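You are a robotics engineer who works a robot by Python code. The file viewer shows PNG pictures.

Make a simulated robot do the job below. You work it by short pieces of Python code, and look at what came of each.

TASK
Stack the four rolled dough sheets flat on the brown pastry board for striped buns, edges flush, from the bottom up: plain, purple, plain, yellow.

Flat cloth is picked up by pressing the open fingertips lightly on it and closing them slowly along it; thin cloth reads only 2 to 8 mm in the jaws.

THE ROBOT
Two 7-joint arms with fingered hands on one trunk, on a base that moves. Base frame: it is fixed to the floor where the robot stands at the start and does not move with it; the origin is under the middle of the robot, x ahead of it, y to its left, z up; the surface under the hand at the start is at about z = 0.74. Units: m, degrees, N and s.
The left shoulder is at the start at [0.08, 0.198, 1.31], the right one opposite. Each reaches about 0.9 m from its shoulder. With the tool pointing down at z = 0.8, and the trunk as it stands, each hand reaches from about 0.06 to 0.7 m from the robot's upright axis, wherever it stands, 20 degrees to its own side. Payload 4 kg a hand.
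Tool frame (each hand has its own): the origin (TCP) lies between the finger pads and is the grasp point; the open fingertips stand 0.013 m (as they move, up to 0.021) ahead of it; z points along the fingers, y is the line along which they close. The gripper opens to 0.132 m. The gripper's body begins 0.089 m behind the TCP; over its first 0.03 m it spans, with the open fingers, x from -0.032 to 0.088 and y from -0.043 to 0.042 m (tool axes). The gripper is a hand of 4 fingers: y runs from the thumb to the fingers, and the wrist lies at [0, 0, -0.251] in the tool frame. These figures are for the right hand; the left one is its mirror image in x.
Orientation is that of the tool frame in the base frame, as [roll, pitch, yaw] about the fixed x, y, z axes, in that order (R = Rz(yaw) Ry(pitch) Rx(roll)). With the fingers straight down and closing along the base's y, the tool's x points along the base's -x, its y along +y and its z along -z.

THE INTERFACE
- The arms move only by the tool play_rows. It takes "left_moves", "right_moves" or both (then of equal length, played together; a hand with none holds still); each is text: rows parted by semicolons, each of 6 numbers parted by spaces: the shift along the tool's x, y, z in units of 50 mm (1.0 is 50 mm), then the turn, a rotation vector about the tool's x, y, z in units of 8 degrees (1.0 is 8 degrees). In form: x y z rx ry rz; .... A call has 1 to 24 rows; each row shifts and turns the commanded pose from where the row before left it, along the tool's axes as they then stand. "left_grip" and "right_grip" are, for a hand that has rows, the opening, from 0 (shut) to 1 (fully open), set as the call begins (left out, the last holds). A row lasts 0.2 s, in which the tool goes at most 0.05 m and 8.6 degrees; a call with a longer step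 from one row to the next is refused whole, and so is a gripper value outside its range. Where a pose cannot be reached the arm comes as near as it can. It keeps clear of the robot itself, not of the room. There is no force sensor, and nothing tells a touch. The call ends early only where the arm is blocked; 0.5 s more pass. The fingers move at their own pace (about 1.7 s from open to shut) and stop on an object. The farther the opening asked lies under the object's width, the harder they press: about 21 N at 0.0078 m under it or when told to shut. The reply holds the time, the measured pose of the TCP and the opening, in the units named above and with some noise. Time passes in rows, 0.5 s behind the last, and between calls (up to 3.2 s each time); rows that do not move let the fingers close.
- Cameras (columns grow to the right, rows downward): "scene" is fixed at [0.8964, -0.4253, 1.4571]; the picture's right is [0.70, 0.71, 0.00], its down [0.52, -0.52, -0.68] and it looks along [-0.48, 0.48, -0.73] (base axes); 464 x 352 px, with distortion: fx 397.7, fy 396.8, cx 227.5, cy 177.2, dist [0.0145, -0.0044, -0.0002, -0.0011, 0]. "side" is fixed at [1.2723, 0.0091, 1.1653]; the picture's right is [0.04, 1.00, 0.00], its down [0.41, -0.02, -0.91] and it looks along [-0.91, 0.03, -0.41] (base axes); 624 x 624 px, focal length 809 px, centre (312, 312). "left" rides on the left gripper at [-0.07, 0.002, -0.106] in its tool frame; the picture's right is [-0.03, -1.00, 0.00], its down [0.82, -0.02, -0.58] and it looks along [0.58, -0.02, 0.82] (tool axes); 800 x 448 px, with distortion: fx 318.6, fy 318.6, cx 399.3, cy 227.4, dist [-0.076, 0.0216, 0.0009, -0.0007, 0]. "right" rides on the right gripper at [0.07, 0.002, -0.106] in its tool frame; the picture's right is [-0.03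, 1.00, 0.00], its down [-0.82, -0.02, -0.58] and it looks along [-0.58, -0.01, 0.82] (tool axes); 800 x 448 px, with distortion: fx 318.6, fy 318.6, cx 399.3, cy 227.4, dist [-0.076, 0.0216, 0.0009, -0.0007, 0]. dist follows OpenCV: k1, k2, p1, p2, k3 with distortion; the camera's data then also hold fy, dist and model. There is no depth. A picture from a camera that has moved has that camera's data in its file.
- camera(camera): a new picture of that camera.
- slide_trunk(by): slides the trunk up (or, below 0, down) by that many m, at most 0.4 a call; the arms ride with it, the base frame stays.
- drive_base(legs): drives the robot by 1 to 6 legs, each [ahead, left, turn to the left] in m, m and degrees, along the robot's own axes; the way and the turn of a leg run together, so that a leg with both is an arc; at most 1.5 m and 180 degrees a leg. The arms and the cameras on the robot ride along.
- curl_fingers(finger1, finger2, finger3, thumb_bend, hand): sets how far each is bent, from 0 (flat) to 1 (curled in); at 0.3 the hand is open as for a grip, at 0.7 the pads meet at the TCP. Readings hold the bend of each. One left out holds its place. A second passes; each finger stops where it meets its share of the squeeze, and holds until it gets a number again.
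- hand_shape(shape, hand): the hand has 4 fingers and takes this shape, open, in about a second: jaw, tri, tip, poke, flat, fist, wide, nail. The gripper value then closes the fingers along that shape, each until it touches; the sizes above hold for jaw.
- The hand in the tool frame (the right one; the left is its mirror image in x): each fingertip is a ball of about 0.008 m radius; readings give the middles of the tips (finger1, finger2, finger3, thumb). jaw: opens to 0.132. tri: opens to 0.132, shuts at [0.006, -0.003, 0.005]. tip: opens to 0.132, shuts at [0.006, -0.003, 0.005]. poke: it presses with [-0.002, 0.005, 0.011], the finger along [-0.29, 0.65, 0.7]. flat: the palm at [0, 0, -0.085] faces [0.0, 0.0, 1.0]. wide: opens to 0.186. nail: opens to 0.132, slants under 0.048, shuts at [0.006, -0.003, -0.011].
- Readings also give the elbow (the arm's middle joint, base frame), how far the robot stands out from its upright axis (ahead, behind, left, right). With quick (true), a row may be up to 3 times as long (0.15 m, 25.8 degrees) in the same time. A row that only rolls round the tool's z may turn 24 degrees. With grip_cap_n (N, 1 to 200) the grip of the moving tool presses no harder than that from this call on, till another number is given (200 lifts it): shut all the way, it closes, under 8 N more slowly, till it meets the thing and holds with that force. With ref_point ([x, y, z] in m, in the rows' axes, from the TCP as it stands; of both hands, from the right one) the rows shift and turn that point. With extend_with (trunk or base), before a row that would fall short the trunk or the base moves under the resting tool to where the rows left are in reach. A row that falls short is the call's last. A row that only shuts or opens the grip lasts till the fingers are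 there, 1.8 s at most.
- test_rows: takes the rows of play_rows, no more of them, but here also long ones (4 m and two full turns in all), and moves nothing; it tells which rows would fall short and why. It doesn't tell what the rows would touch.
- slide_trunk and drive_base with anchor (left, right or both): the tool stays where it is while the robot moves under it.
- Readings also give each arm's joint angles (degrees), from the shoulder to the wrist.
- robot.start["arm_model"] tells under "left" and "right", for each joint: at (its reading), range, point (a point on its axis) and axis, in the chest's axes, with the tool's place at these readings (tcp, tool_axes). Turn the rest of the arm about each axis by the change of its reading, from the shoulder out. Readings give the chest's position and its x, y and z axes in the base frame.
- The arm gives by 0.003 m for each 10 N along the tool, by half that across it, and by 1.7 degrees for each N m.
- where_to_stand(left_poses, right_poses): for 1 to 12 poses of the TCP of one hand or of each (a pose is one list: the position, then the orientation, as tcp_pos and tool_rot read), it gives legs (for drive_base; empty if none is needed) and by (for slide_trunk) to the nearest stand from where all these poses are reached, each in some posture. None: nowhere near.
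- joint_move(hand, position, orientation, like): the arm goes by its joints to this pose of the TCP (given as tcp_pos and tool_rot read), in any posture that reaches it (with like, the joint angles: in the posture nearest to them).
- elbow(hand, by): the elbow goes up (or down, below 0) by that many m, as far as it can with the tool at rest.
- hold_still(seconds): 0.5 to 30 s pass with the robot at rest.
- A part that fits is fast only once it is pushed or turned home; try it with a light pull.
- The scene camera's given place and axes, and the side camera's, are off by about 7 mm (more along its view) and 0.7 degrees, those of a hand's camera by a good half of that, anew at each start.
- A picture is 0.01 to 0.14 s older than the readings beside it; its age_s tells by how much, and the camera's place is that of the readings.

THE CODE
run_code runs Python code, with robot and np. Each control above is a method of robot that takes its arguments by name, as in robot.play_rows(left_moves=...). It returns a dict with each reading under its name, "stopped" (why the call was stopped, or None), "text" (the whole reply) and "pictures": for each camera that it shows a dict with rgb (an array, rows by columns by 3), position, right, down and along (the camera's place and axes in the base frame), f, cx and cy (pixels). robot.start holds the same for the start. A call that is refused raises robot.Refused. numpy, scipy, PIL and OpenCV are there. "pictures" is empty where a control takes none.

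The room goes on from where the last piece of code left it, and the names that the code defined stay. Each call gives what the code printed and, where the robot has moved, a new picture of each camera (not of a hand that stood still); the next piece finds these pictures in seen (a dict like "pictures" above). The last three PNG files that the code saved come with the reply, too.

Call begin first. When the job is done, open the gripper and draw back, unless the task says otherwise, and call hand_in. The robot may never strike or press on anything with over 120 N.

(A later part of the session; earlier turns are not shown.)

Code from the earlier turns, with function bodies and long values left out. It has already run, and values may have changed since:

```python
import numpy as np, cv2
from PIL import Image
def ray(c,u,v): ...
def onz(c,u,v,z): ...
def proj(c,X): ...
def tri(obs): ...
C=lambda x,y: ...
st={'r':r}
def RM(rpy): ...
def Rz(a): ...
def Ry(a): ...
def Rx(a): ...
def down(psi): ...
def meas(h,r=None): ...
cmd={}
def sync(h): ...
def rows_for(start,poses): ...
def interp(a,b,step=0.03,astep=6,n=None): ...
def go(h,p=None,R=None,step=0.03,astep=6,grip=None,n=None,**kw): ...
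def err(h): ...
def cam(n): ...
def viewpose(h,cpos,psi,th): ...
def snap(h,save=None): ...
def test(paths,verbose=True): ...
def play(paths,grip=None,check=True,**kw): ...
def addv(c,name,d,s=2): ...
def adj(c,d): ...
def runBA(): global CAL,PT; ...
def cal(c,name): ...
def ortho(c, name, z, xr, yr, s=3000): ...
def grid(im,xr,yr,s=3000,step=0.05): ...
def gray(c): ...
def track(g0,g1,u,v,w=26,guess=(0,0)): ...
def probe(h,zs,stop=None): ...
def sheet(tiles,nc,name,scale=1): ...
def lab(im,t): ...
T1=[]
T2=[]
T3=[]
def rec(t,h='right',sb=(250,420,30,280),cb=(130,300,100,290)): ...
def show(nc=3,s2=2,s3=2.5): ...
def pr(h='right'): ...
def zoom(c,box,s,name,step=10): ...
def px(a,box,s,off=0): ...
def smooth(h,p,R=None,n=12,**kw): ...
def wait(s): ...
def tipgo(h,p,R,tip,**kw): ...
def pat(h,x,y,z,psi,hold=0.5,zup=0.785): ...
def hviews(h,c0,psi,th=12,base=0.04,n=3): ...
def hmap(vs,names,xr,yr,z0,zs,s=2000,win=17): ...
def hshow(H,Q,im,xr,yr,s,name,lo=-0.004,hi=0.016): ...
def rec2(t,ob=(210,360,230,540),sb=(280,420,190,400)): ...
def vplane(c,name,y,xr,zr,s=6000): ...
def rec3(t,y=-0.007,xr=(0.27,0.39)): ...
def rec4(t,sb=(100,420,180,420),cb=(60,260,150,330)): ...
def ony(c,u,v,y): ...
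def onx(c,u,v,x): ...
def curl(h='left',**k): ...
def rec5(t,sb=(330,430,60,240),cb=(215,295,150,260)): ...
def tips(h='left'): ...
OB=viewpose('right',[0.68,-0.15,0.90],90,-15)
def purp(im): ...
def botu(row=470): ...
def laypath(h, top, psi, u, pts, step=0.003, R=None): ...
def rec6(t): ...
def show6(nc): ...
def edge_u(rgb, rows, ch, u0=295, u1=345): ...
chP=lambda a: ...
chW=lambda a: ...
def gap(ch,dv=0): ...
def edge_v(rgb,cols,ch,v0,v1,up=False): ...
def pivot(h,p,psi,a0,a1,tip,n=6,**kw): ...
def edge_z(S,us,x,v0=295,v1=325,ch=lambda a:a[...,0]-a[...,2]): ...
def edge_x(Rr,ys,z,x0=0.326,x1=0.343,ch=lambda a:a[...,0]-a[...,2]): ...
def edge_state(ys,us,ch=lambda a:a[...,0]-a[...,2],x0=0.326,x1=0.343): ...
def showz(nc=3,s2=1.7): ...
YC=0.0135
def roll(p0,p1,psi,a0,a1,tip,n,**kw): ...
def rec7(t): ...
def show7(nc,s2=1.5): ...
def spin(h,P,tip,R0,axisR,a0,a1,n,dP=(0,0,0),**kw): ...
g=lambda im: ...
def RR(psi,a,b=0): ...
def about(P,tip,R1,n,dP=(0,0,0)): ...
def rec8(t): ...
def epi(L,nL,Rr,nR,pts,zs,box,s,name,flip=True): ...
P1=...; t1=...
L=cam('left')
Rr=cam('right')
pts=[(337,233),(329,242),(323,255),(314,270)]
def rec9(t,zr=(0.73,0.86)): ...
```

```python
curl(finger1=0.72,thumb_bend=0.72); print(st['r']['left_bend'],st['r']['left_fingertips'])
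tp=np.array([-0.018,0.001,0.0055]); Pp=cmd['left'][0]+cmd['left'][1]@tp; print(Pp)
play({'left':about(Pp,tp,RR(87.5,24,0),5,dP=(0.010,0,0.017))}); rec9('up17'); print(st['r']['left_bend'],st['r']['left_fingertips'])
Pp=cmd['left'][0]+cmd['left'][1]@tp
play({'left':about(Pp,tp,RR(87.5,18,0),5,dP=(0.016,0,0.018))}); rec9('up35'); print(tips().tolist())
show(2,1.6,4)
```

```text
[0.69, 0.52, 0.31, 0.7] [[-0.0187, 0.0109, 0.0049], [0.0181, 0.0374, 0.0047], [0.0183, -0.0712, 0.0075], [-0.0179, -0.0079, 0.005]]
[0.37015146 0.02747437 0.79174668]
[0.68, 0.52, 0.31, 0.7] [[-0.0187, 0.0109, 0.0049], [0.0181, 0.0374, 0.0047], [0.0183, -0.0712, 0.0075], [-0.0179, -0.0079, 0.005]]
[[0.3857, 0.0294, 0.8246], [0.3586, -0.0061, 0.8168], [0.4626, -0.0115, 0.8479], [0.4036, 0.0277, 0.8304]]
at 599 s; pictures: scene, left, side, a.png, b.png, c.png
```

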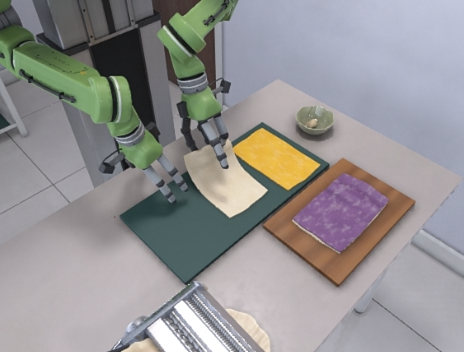

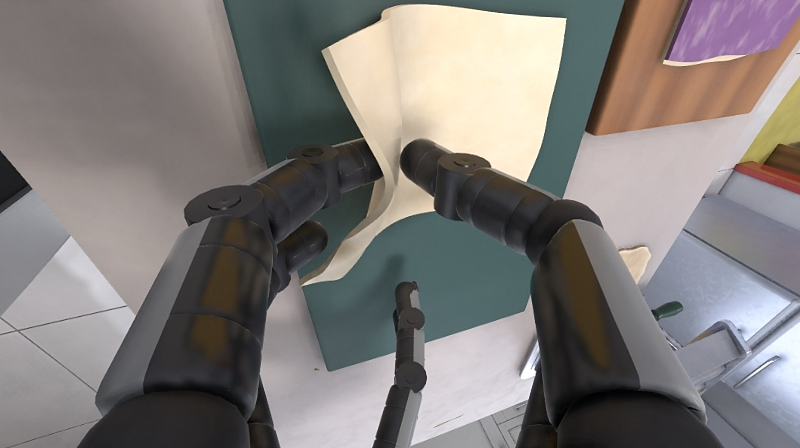

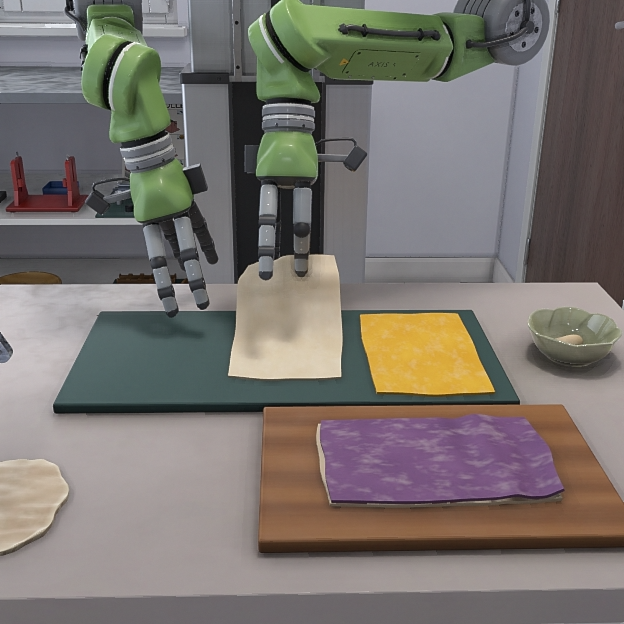

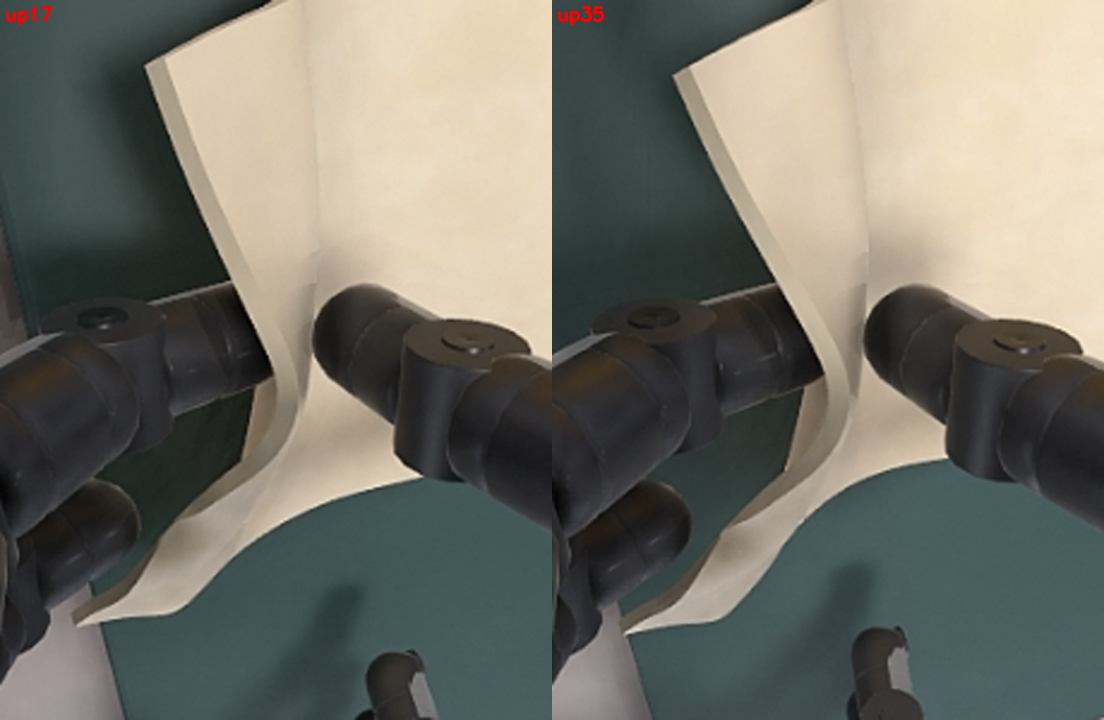

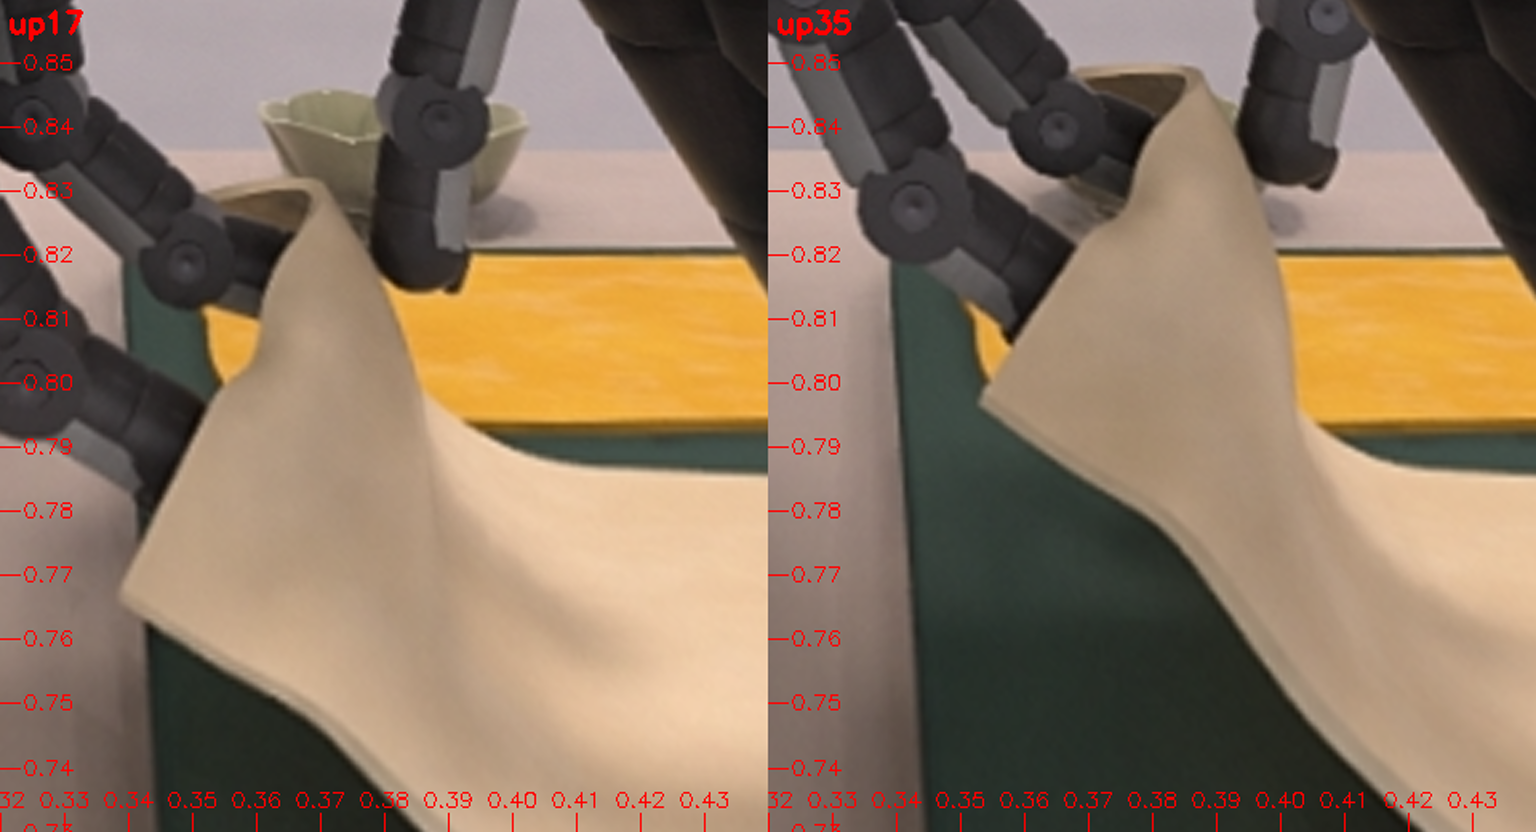

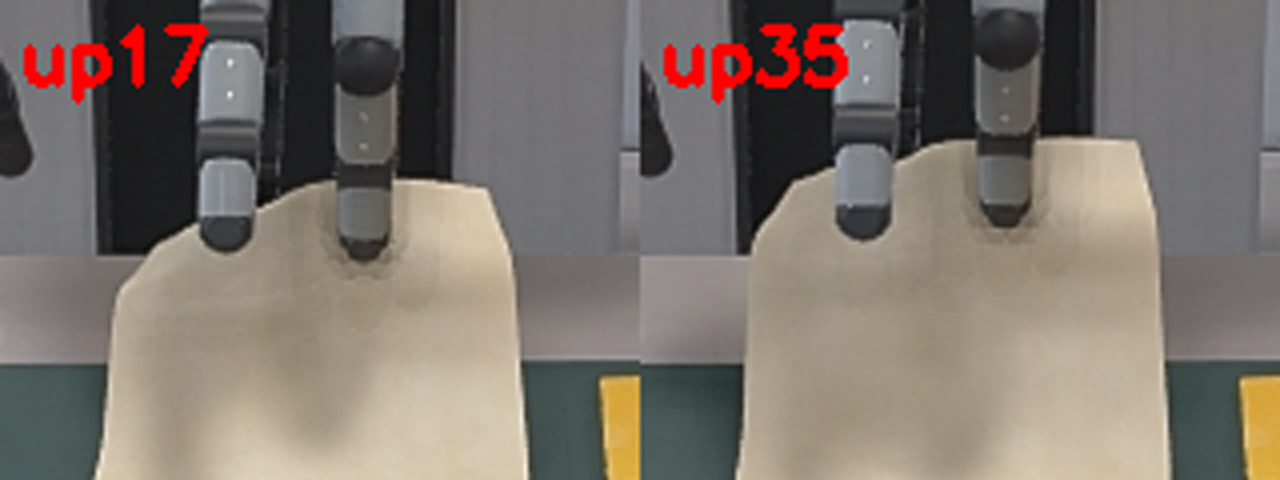

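```python
curl(finger2=0.60,finger3=0.28); print(st['r']['left_bend'])
curl(finger2=0.65); print(st['r']['left_bend']); rec9('f2 .65')
curl(finger2=0.688); print(st['r']['left_bend'])
for b in (0.45,0.56,0.62):
    curl(finger3=b); print(st['r']['left_bend'])
rec9('f2 .69'); print(st['r']['left_fingertips']); show(2,1.6,4)
```

```text
[0.68, 0.59, 0.28, 0.7]
[0.68, 0.64, 0.28, 0.7]
[0.68, 0.67, 0.28, 0.7]
[0.68, 0.67, 0.3, 0.7]
[0.68, 0.67, 0.39, 0.7]
[0.68, 0.67, 0.47, 0.7]
[[-0.0187, 0.0109, 0.0049], [0.0179, 0.0122, 0.0061], [0.0172, -0.0434, 0.0128], [-0.0179, -0.0079, 0.005]]
at 605 s; pictures: scene, side, a.png, b.png, c.png
```

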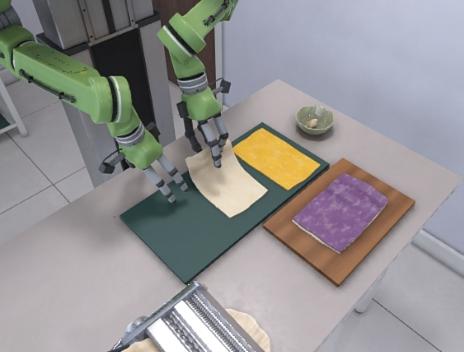

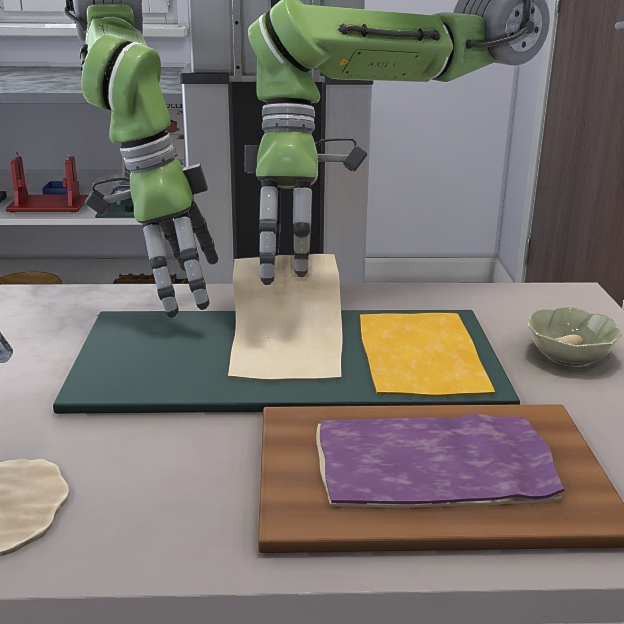

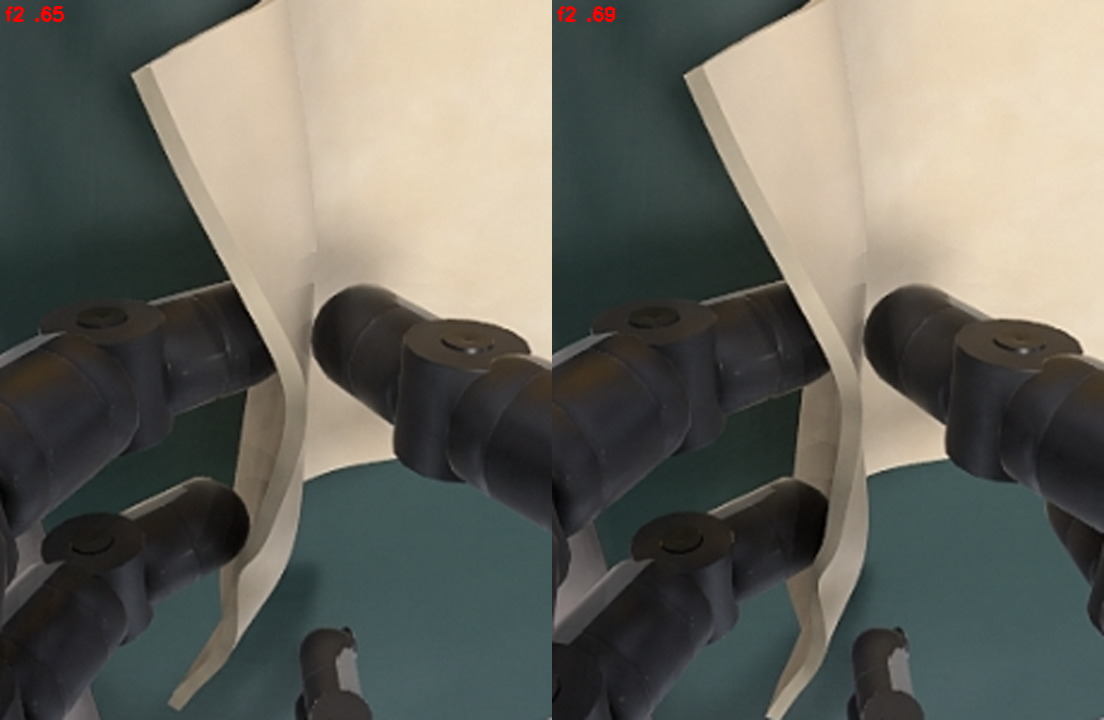

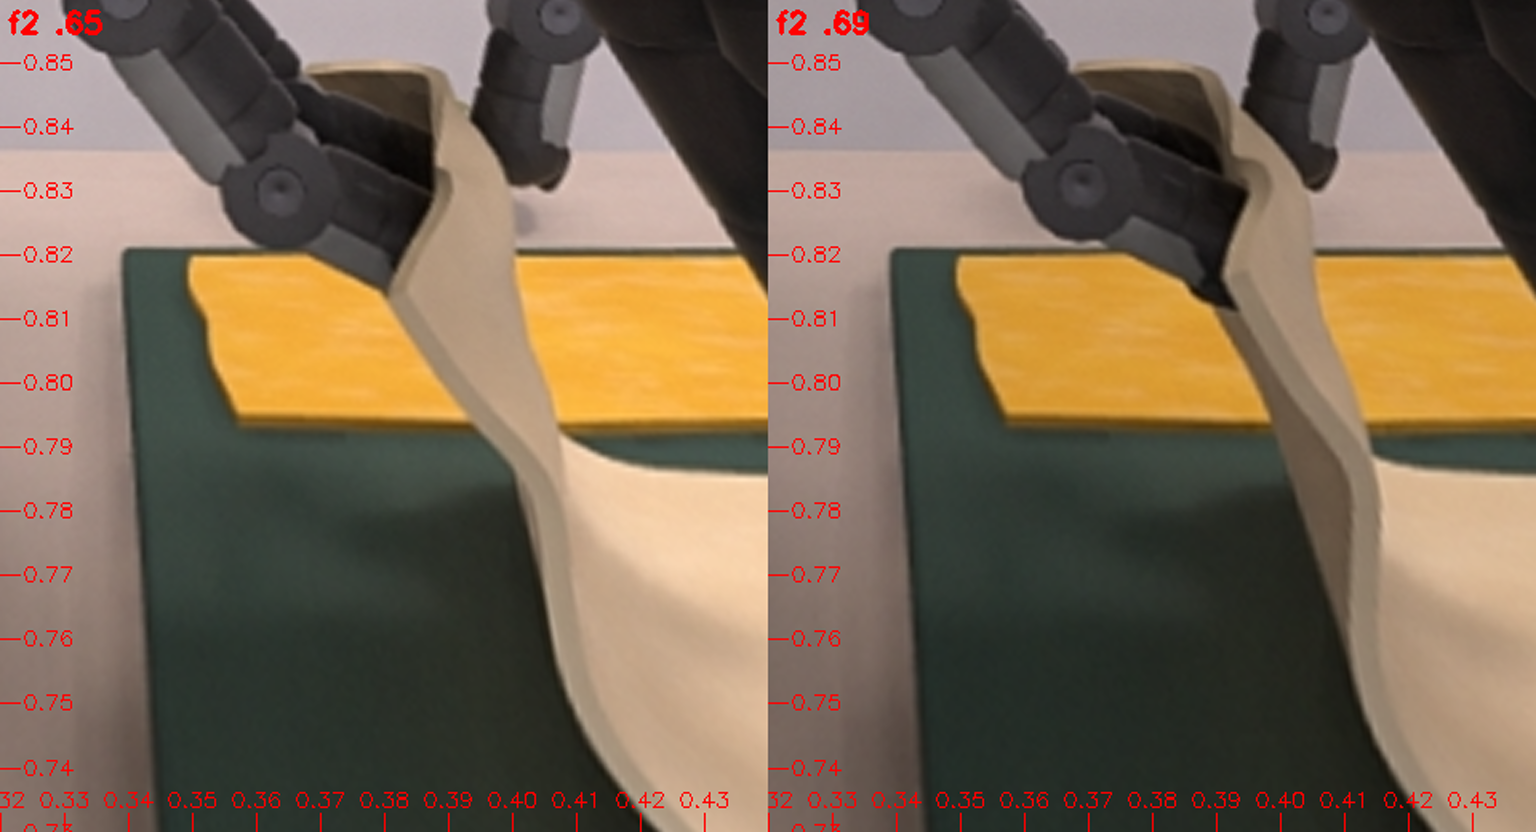

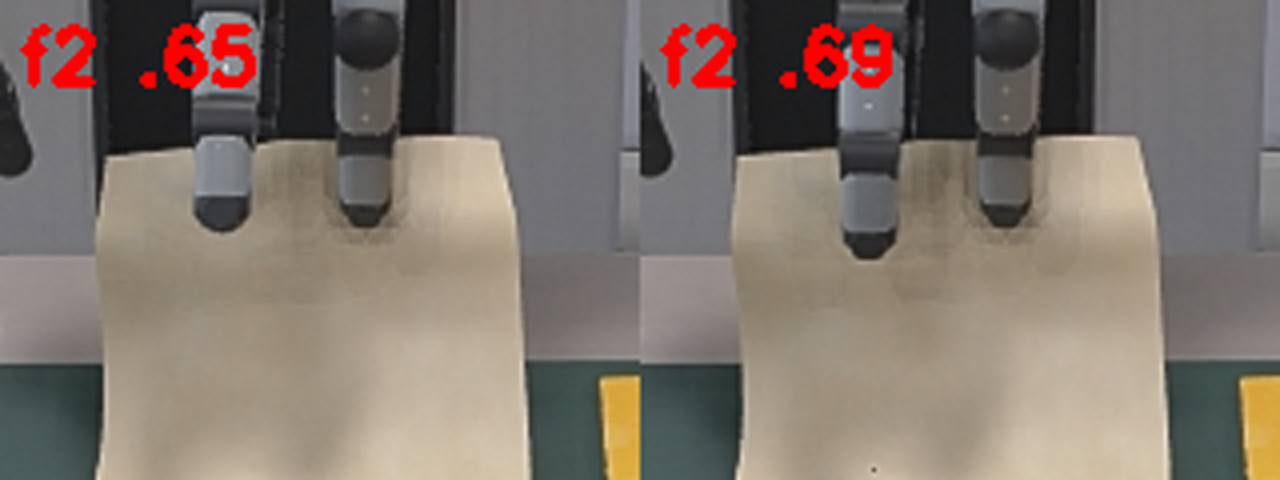

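```python
L=cam('left'); S=cam('side'); Rr=cam('right'); tt=tips(); print(tt.tolist())
def top_row(S,u,v0,v1):
    m=(S['rgb'][v0:v1,u-1:u+2,0].astype(float)-S['rgb'][v0:v1,u-1:u+2,2]).mean(1); th=(m[:3].mean()+m[-3:].mean())/2; i=np.argmax(m>th); return v0+i-1+(th-m[i-1])/(m[i]-m[i-1])
us_=[240,250,258,281,287,292,311,320,330]; vs_=[top_row(S,u,247,268) for u in us_]; print(np.round(vs_,1))
tiles=[]
for k in (0,1):
    y=tt[k][1]; xr=(0.365,0.42); zr=(0.81,0.86); s=12000
    im=vplane(L,'left',y,xr,zr,s); u=proj(cal(S,'side'),tt[k]+[0.005,0,0.015])[0][0]; v=np.interp(u,us_,vs_)
    P=lambda X:(int((X[0]-xr[0])*s),int((zr[1]-X[2])*s))
    cv2.line(im,P(onx(cal(S,'side'),u,v,xr[0])),P(onx(cal(S,'side'),u,v,xr[1])),(0,0,255),1); cv2.circle(im,P(tt[k]),int(0.008*s),(0,255,0),1); tiles.append(im)
sheet(tiles,2,'a.png')
```

```text
[[0.3857, 0.0295, 0.8244], [0.383, -0.0071, 0.8232], [0.4379, -0.0091, 0.8341], [0.4036, 0.0278, 0.8301]]
[257.7 256.8 256.2 254.3 254.6 254.7 253.4 253.  253.7]
at 605 s; pictures: a.png
```

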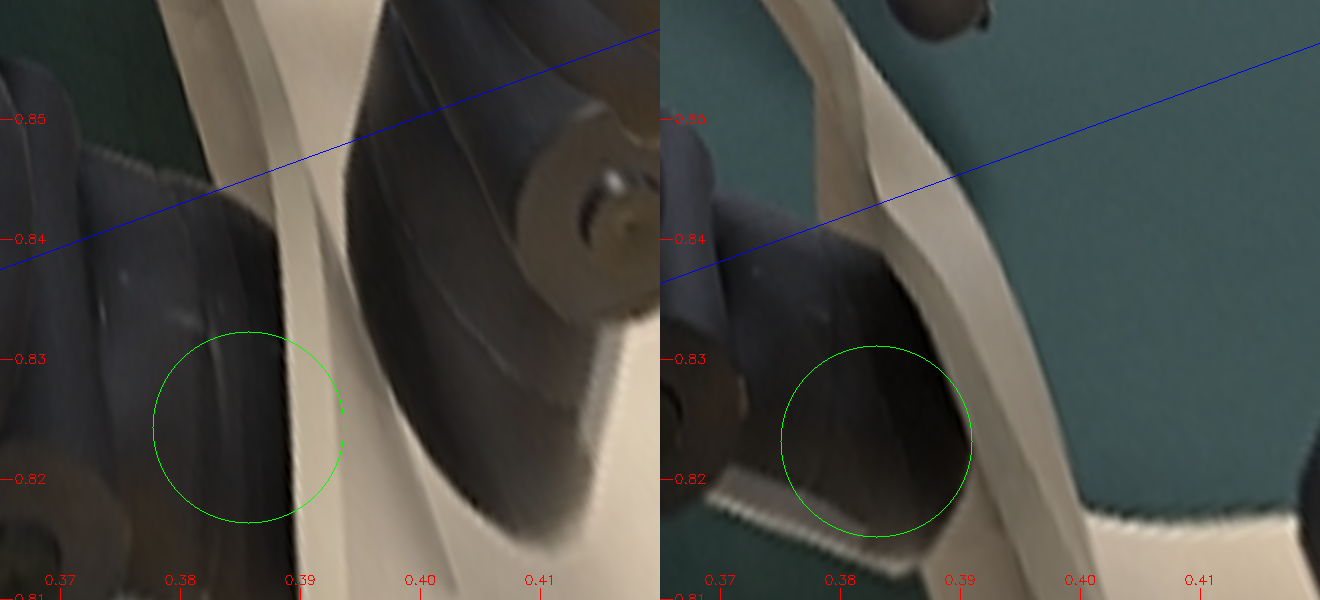

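```python
for b in (0.63,0.66,0.68,0.70):
    curl(finger3=b); print(st['r']['left_bend'],st['r']['left_fingertips'][2])
curl(finger2=0.71,finger3=0.72); print(st['r']['left_bend'],st['r']['left_fingertips'])
rec9('both'); show(1,1.6,4)
```

```text
[0.68, 0.67, 0.5, 0.7] [0.0172, -0.0378, 0.0127]
[0.68, 0.67, 0.54, 0.7] [0.0183, -0.031, 0.0128]
[0.68, 0.67, 0.57, 0.7] [0.018, -0.0244, 0.0135]
[0.68, 0.67, 0.62, 0.7] [0.0179, -0.0183, 0.0114]
[0.68, 0.71, 0.66, 0.7] [[-0.0187, 0.0109, 0.0049], [0.0182, 0.0076, 0.0042], [0.0183, -0.0119, 0.0099], [-0.0179, -0.0079, 0.005]]
at 610 s; pictures: scene, side, a.png, b.png, c.png
```

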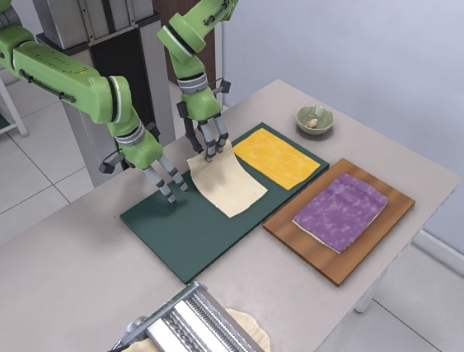

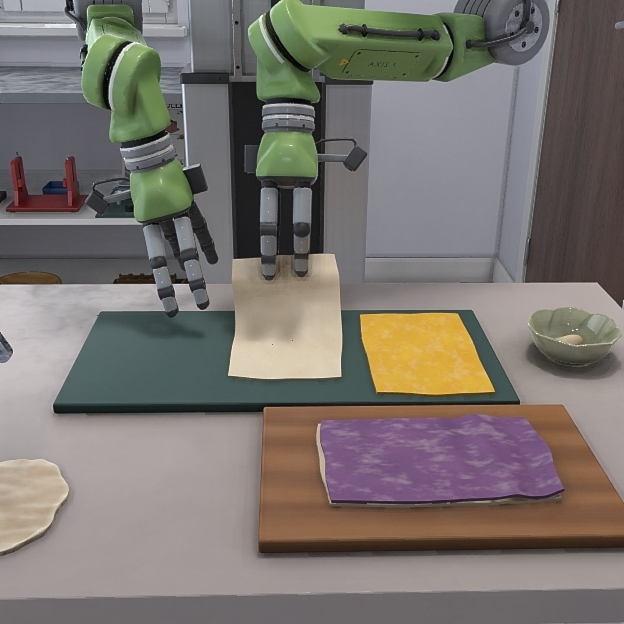

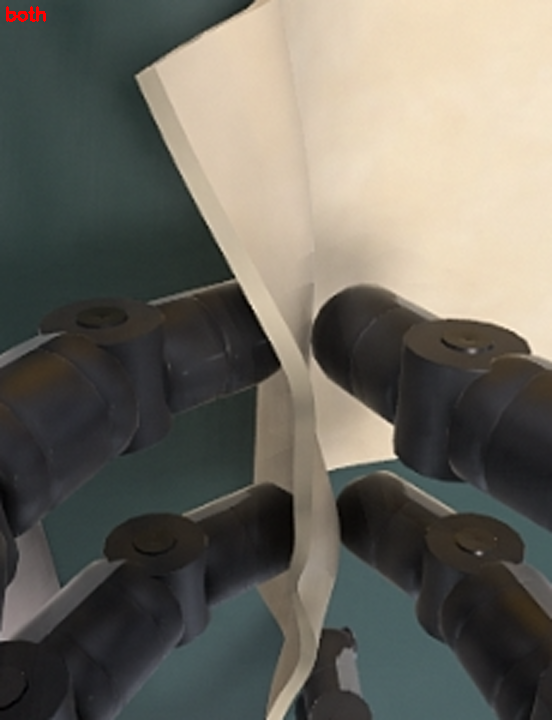

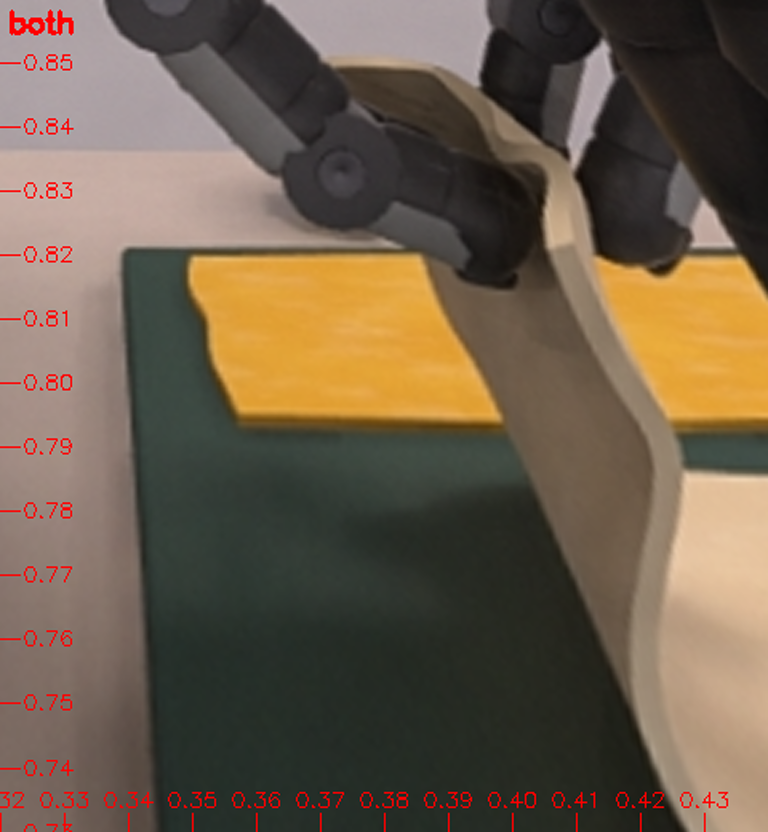

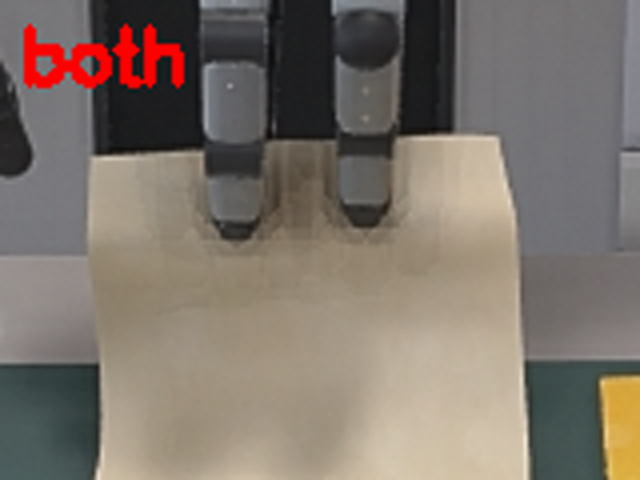

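```python
curl(finger2=0.685,finger3=0.61); wait(1.0); print(st['r']['left_bend'],st['r']['left_fingertips'])
for b in (0.66,0.69):
    curl(finger3=b); wait(0.5); print(st['r']['left_bend'],st['r']['left_fingertips'])
```

```text
[0.68, 0.68, 0.59, 0.7] [[-0.0187, 0.0109, 0.0049], [0.0177, 0.011, 0.005], [0.0177, -0.0243, 0.0086], [-0.0179, -0.0079, 0.005]]
[0.68, 0.68, 0.66, 0.7] [[-0.0187, 0.0109, 0.0049], [0.0177, 0.011, 0.005], [0.0184, -0.015, 0.0054], [-0.0179, -0.0079, 0.005]]
[0.68, 0.68, 0.69, 0.7] [[-0.0187, 0.0109, 0.0049], [0.0177, 0.011, 0.005], [0.0175, -0.0099, 0.0056], [-0.0179, -0.0079, 0.005]]
at 616 s; pictures: scene, side
```

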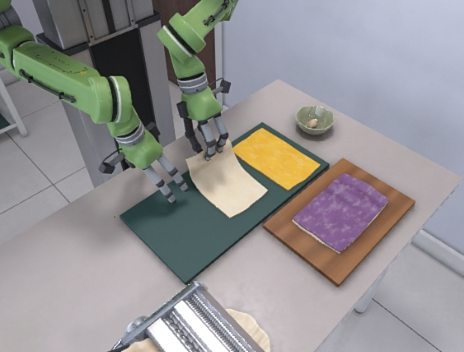

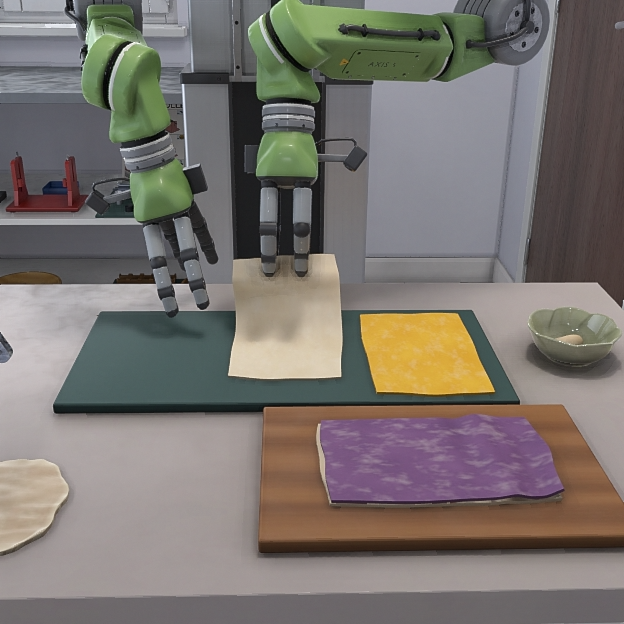

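```python
curl(finger2=0.72,finger3=0.72); print(st['r']['left_bend'],st['r']['left_fingertips'])
tp=np.array([0,0.001,0.0053]); Pp=cmd['left'][0]+cmd['left'][1]@tp; print(Pp)
T1.clear();T2.clear();T3.clear()
u_=np.array([np.cos(np.radians(-2.5)),np.sin(np.radians(-2.5)),0])
play({'left':about(Pp,tp,RR(87.5,9,0),8,dP=u_*0.038+[0,0,0.040])}); rec4('h110'); print(st['r']['left_fingertips'])
Pp=cmd['left'][0]+cmd['left'][1]@tp
play({'left':about(Pp,tp,RR(87.5,3,0),8,dP=u_*0.038+[0,0,0.038])}); rec4('h150'); print(st['r']['left_fingertips'], cmd['left'][0])
show(2,2,2.5)
```

```text
[0.68, 0.69, 0.7, 0.7] [[-0.0187, 0.0109, 0.0049], [0.018, 0.0095, 0.0043], [0.0185, -0.0078, 0.0044], [-0.0179, -0.0079, 0.005]]
[0.39530457 0.0094942  0.82693689]
[[-0.0187, 0.0109, 0.0049], [0.0184, 0.0095, 0.005], [0.0185, -0.0078, 0.0044], [-0.0184, -0.0067, 0.0051]]
[[-0.0187, 0.0109, 0.0049], [0.0184, 0.0095, 0.005], [0.0181, -0.0079, 0.004], [-0.0184, -0.0067, 0.0051]] [0.47195279 0.00614767 0.91028196]
at 621 s; pictures: scene, left, side, a.png, b.png, c.png
```

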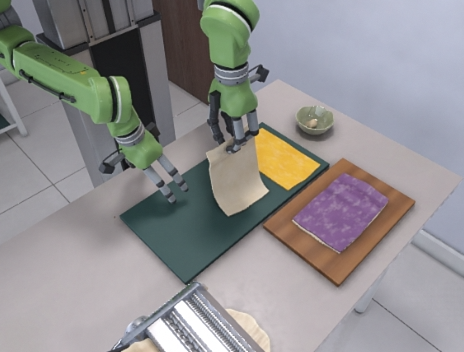

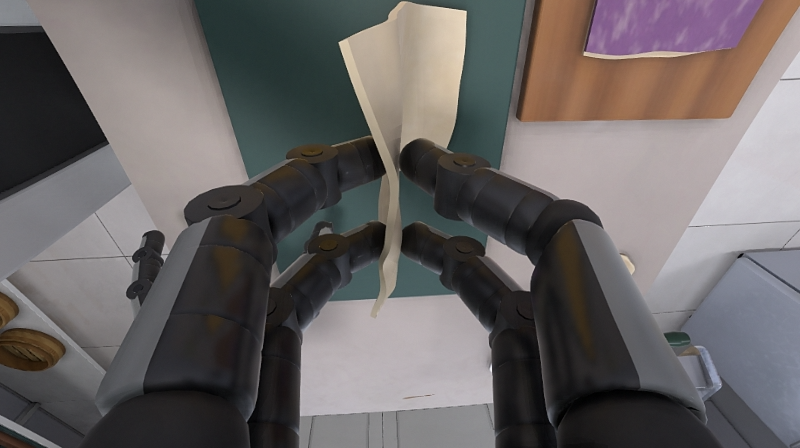

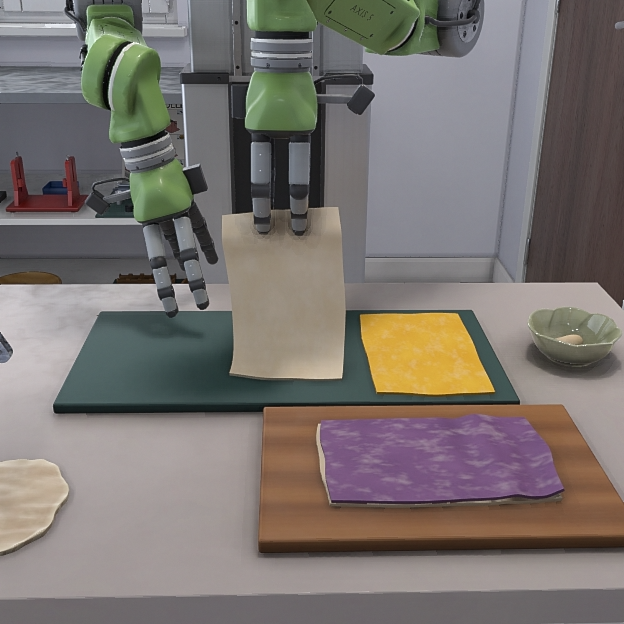

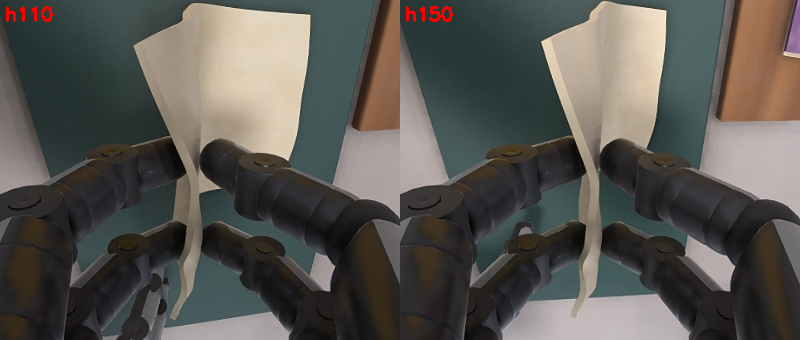

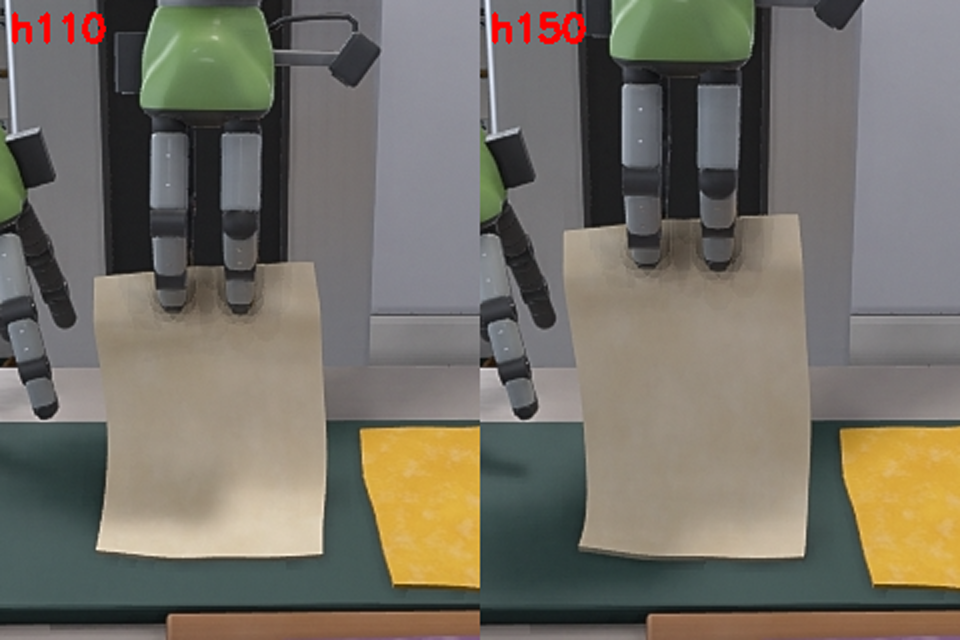

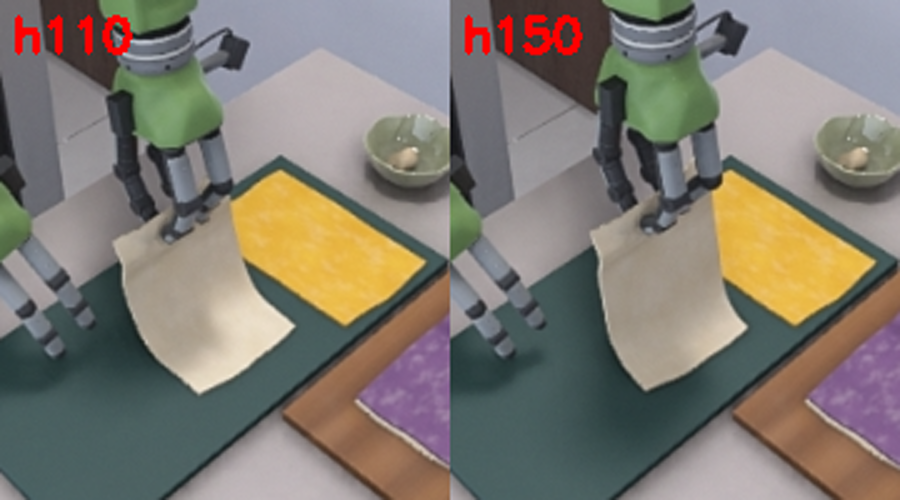

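```python
go('left',[0.497,0.006,0.934],RR(87.5,0),step=0.006)
go('left',[0.515,0.006,0.948],step=0.004)
go('left',[0.522,0.006,0.975],step=0.005); wait(3)
print(st['r']['left_fingertips']); S=cam('side'); zoom(S,(190,130,380,400),3.5,'a.png',step=20)
```

```text
[[-0.0187, 0.0109, 0.0049], [0.0184, 0.0095, 0.005], [0.0181, -0.0079, 0.004], [-0.0184, -0.0067, 0.0051]]
at 630 s; pictures: scene, left, side, a.png
```

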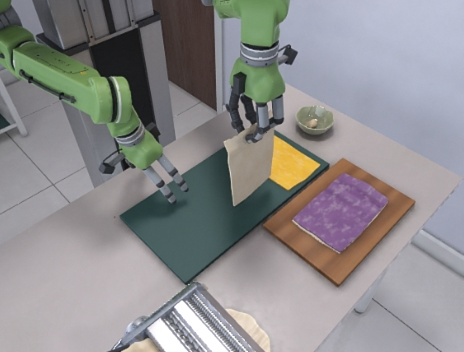

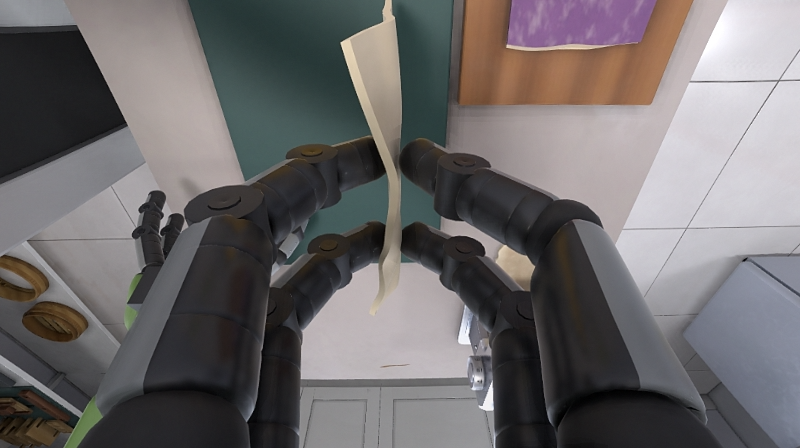

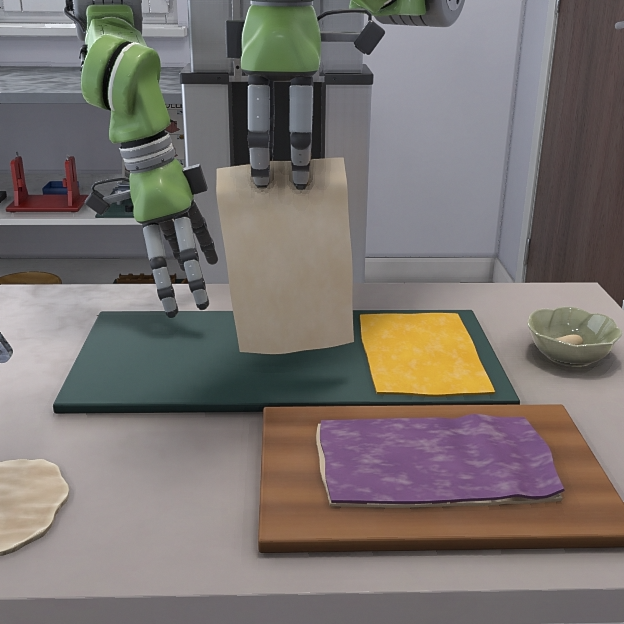

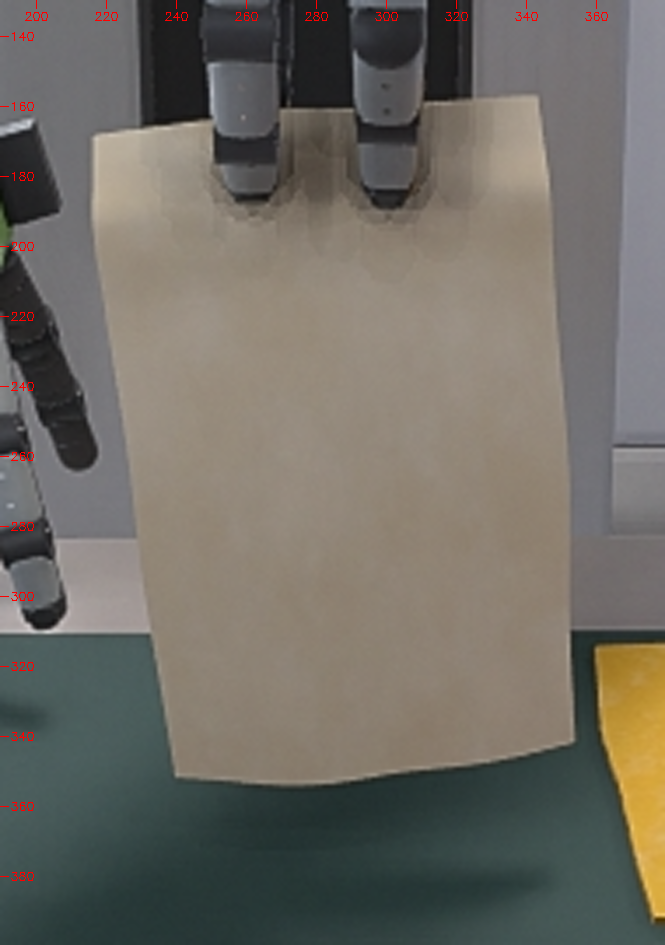

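```python
def onplane(c,u,v,p0,n):
    o,d=ray(c,u,v); return o+d*((np.array(p0)-o)@n)/(d@n)
def silhouette(S,rows_,u0,u1):
    out=[]
    for v in rows_:
        a=S['rgb'][v-1:v+2,u0:u1].astype(float); m=(a[...,0]-a[...,2]).mean(0); th=np.percentile(m,70)*0.55
        idx=np.where(m>th)[0]; out.append((v,u0+idx[0]-0.5,u0+idx[-1]+0.5))
    return out
p,R=meas('left'); n_=R[:,1]; cS=cal(S,'side')
C={k:onplane(cS,*uv,p,n_) for k,uv in dict(TL=(216.3,167.8),TR=(343.2,156.8),BL=(239.6,351),BR=(353.2,341),ML=(228,270),MR=(352,262),Bm=(278,353.5)).items()}
for k in C: print(k,C[k].round(4), (R.T@(C[k]-p)).round(4))
top_=(C['TL']+C['TR'])/2; bot_=(C['BL']+C['BR'])/2; d=R.T@(bot_-top_); print('axis roll',np.degrees(np.arctan2(d[0],d[2])),np.linalg.norm(d))
for a,b in (('TL','TR'),('BL','BR')):
    d=R.T@(C[a]-C[b]); print(a,b,np.degrees(np.arctan2(d[2],d[0])),np.linalg.norm(d))
print(p)
```

```text
TL [ 0.5191 -0.0549  0.9806] [ 0.0608  0.     -0.0064]
TR [0.5252 0.0648 0.9925] [-0.059   0.     -0.0189]
BL [ 0.5196 -0.0384  0.7865] [0.0433 0.     0.1877]
BR [0.5256 0.0798 0.7998] [-0.075   0.      0.1737]
ML [ 0.5193 -0.0474  0.877 ] [ 0.0528 -0.      0.0972]
MR [0.5256 0.0761 0.8872] [-0.0708  0.      0.0864]
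Bm [0.5217 0.0017 0.7841] [0.0031 0.     0.1898]
axis roll -4.956367260774106 0.19401678696821237
TL TR 5.950024880734323 0.1205193593386165
BL BR 6.754283543201336 0.1190866709454266
[0.5222 0.0058 0.9739]
at 630 s; pictures: none, as the robot has not moved
```

```python
SK=6.0
def RS(psi,beta,a,sk=None): return down(psi)@Rx(beta)@Ry(SK if sk is None else sk)@Rx(a-beta)
smooth('left',[0.60,0.05,0.985],RS(45,0,0),n=18)
smooth('left',[0.682,0.041,0.968],RS(0.6,0,0),n=20)
go('right',[0.35,-0.13,0.86],down(90)); go('right',[0.47,-0.14,0.90]); go('right',[0.62,-0.08,0.88]); go('right',*OB)
wait(5); pr('left'); pr('right'); print(st['r']['left_fingertips'])
```

```text
[0.682 0.041 0.968] 0.0032 [ 0.7 -1.3 -1.3] [[0.0109, 0.0093, -0.0079, -0.0067], [0.0049, 0.0046, 0.004, 0.0051]]
[ 0.682  -0.055   0.8157] 0.1307 [-2.8 -0.6  4.5] [[0.0736, 0.0736, -0.0745, -0.0736], [0.0053, 0.0064, 0.0056, 0.0056]]
[[-0.0187, 0.0109, 0.0049], [0.0184, 0.0093, 0.0046], [0.0181, -0.0079, 0.004], [-0.0184, -0.0067, 0.0051]]
at 650 s; pictures: scene, right, left, side
```

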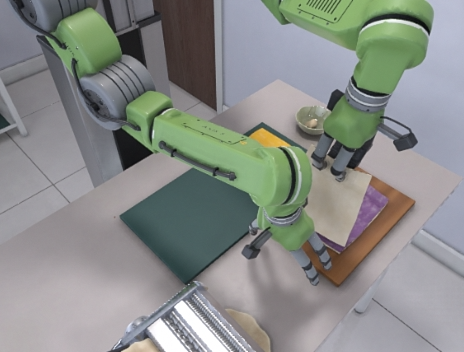

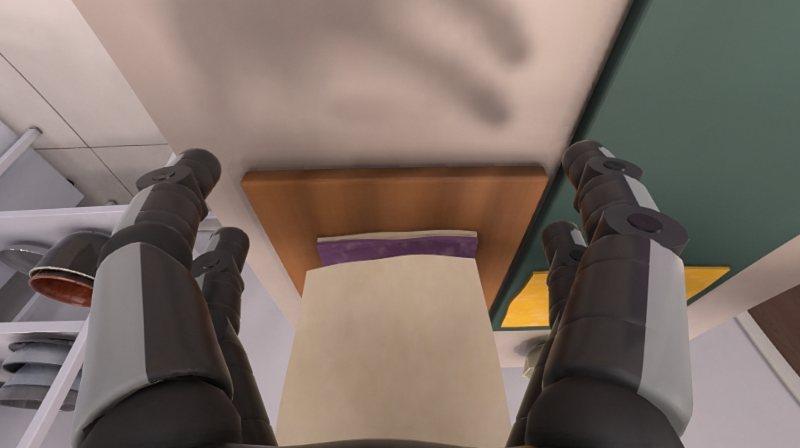

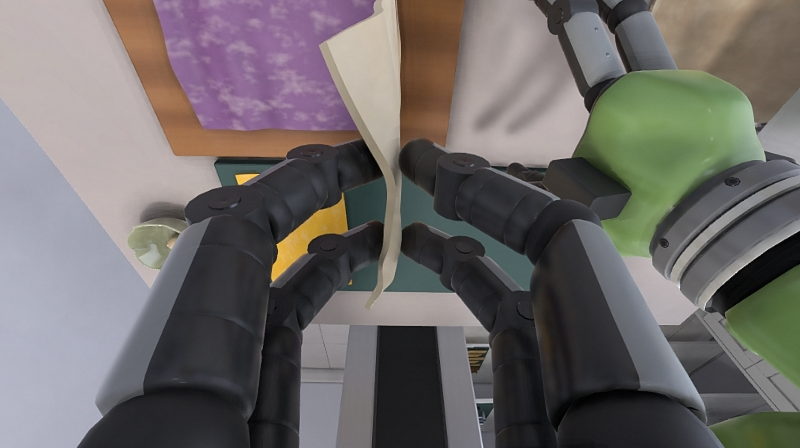

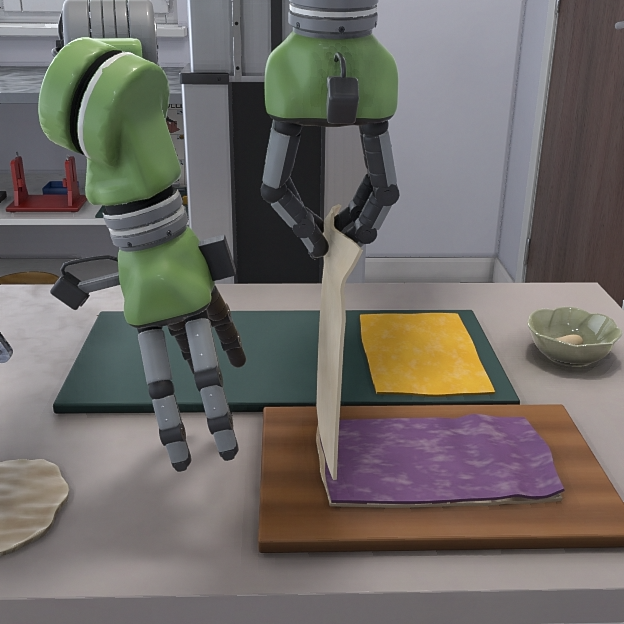

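```python
wait(3); Rr=cam('right'); S=cam('side')
zoom(Rr,(290,215,500,300),8,'a.png'); zoom(S,(300,400,360,515),9,'b.png')
```

```text
at 653 s; pictures: scene, side, a.png, b.png
```

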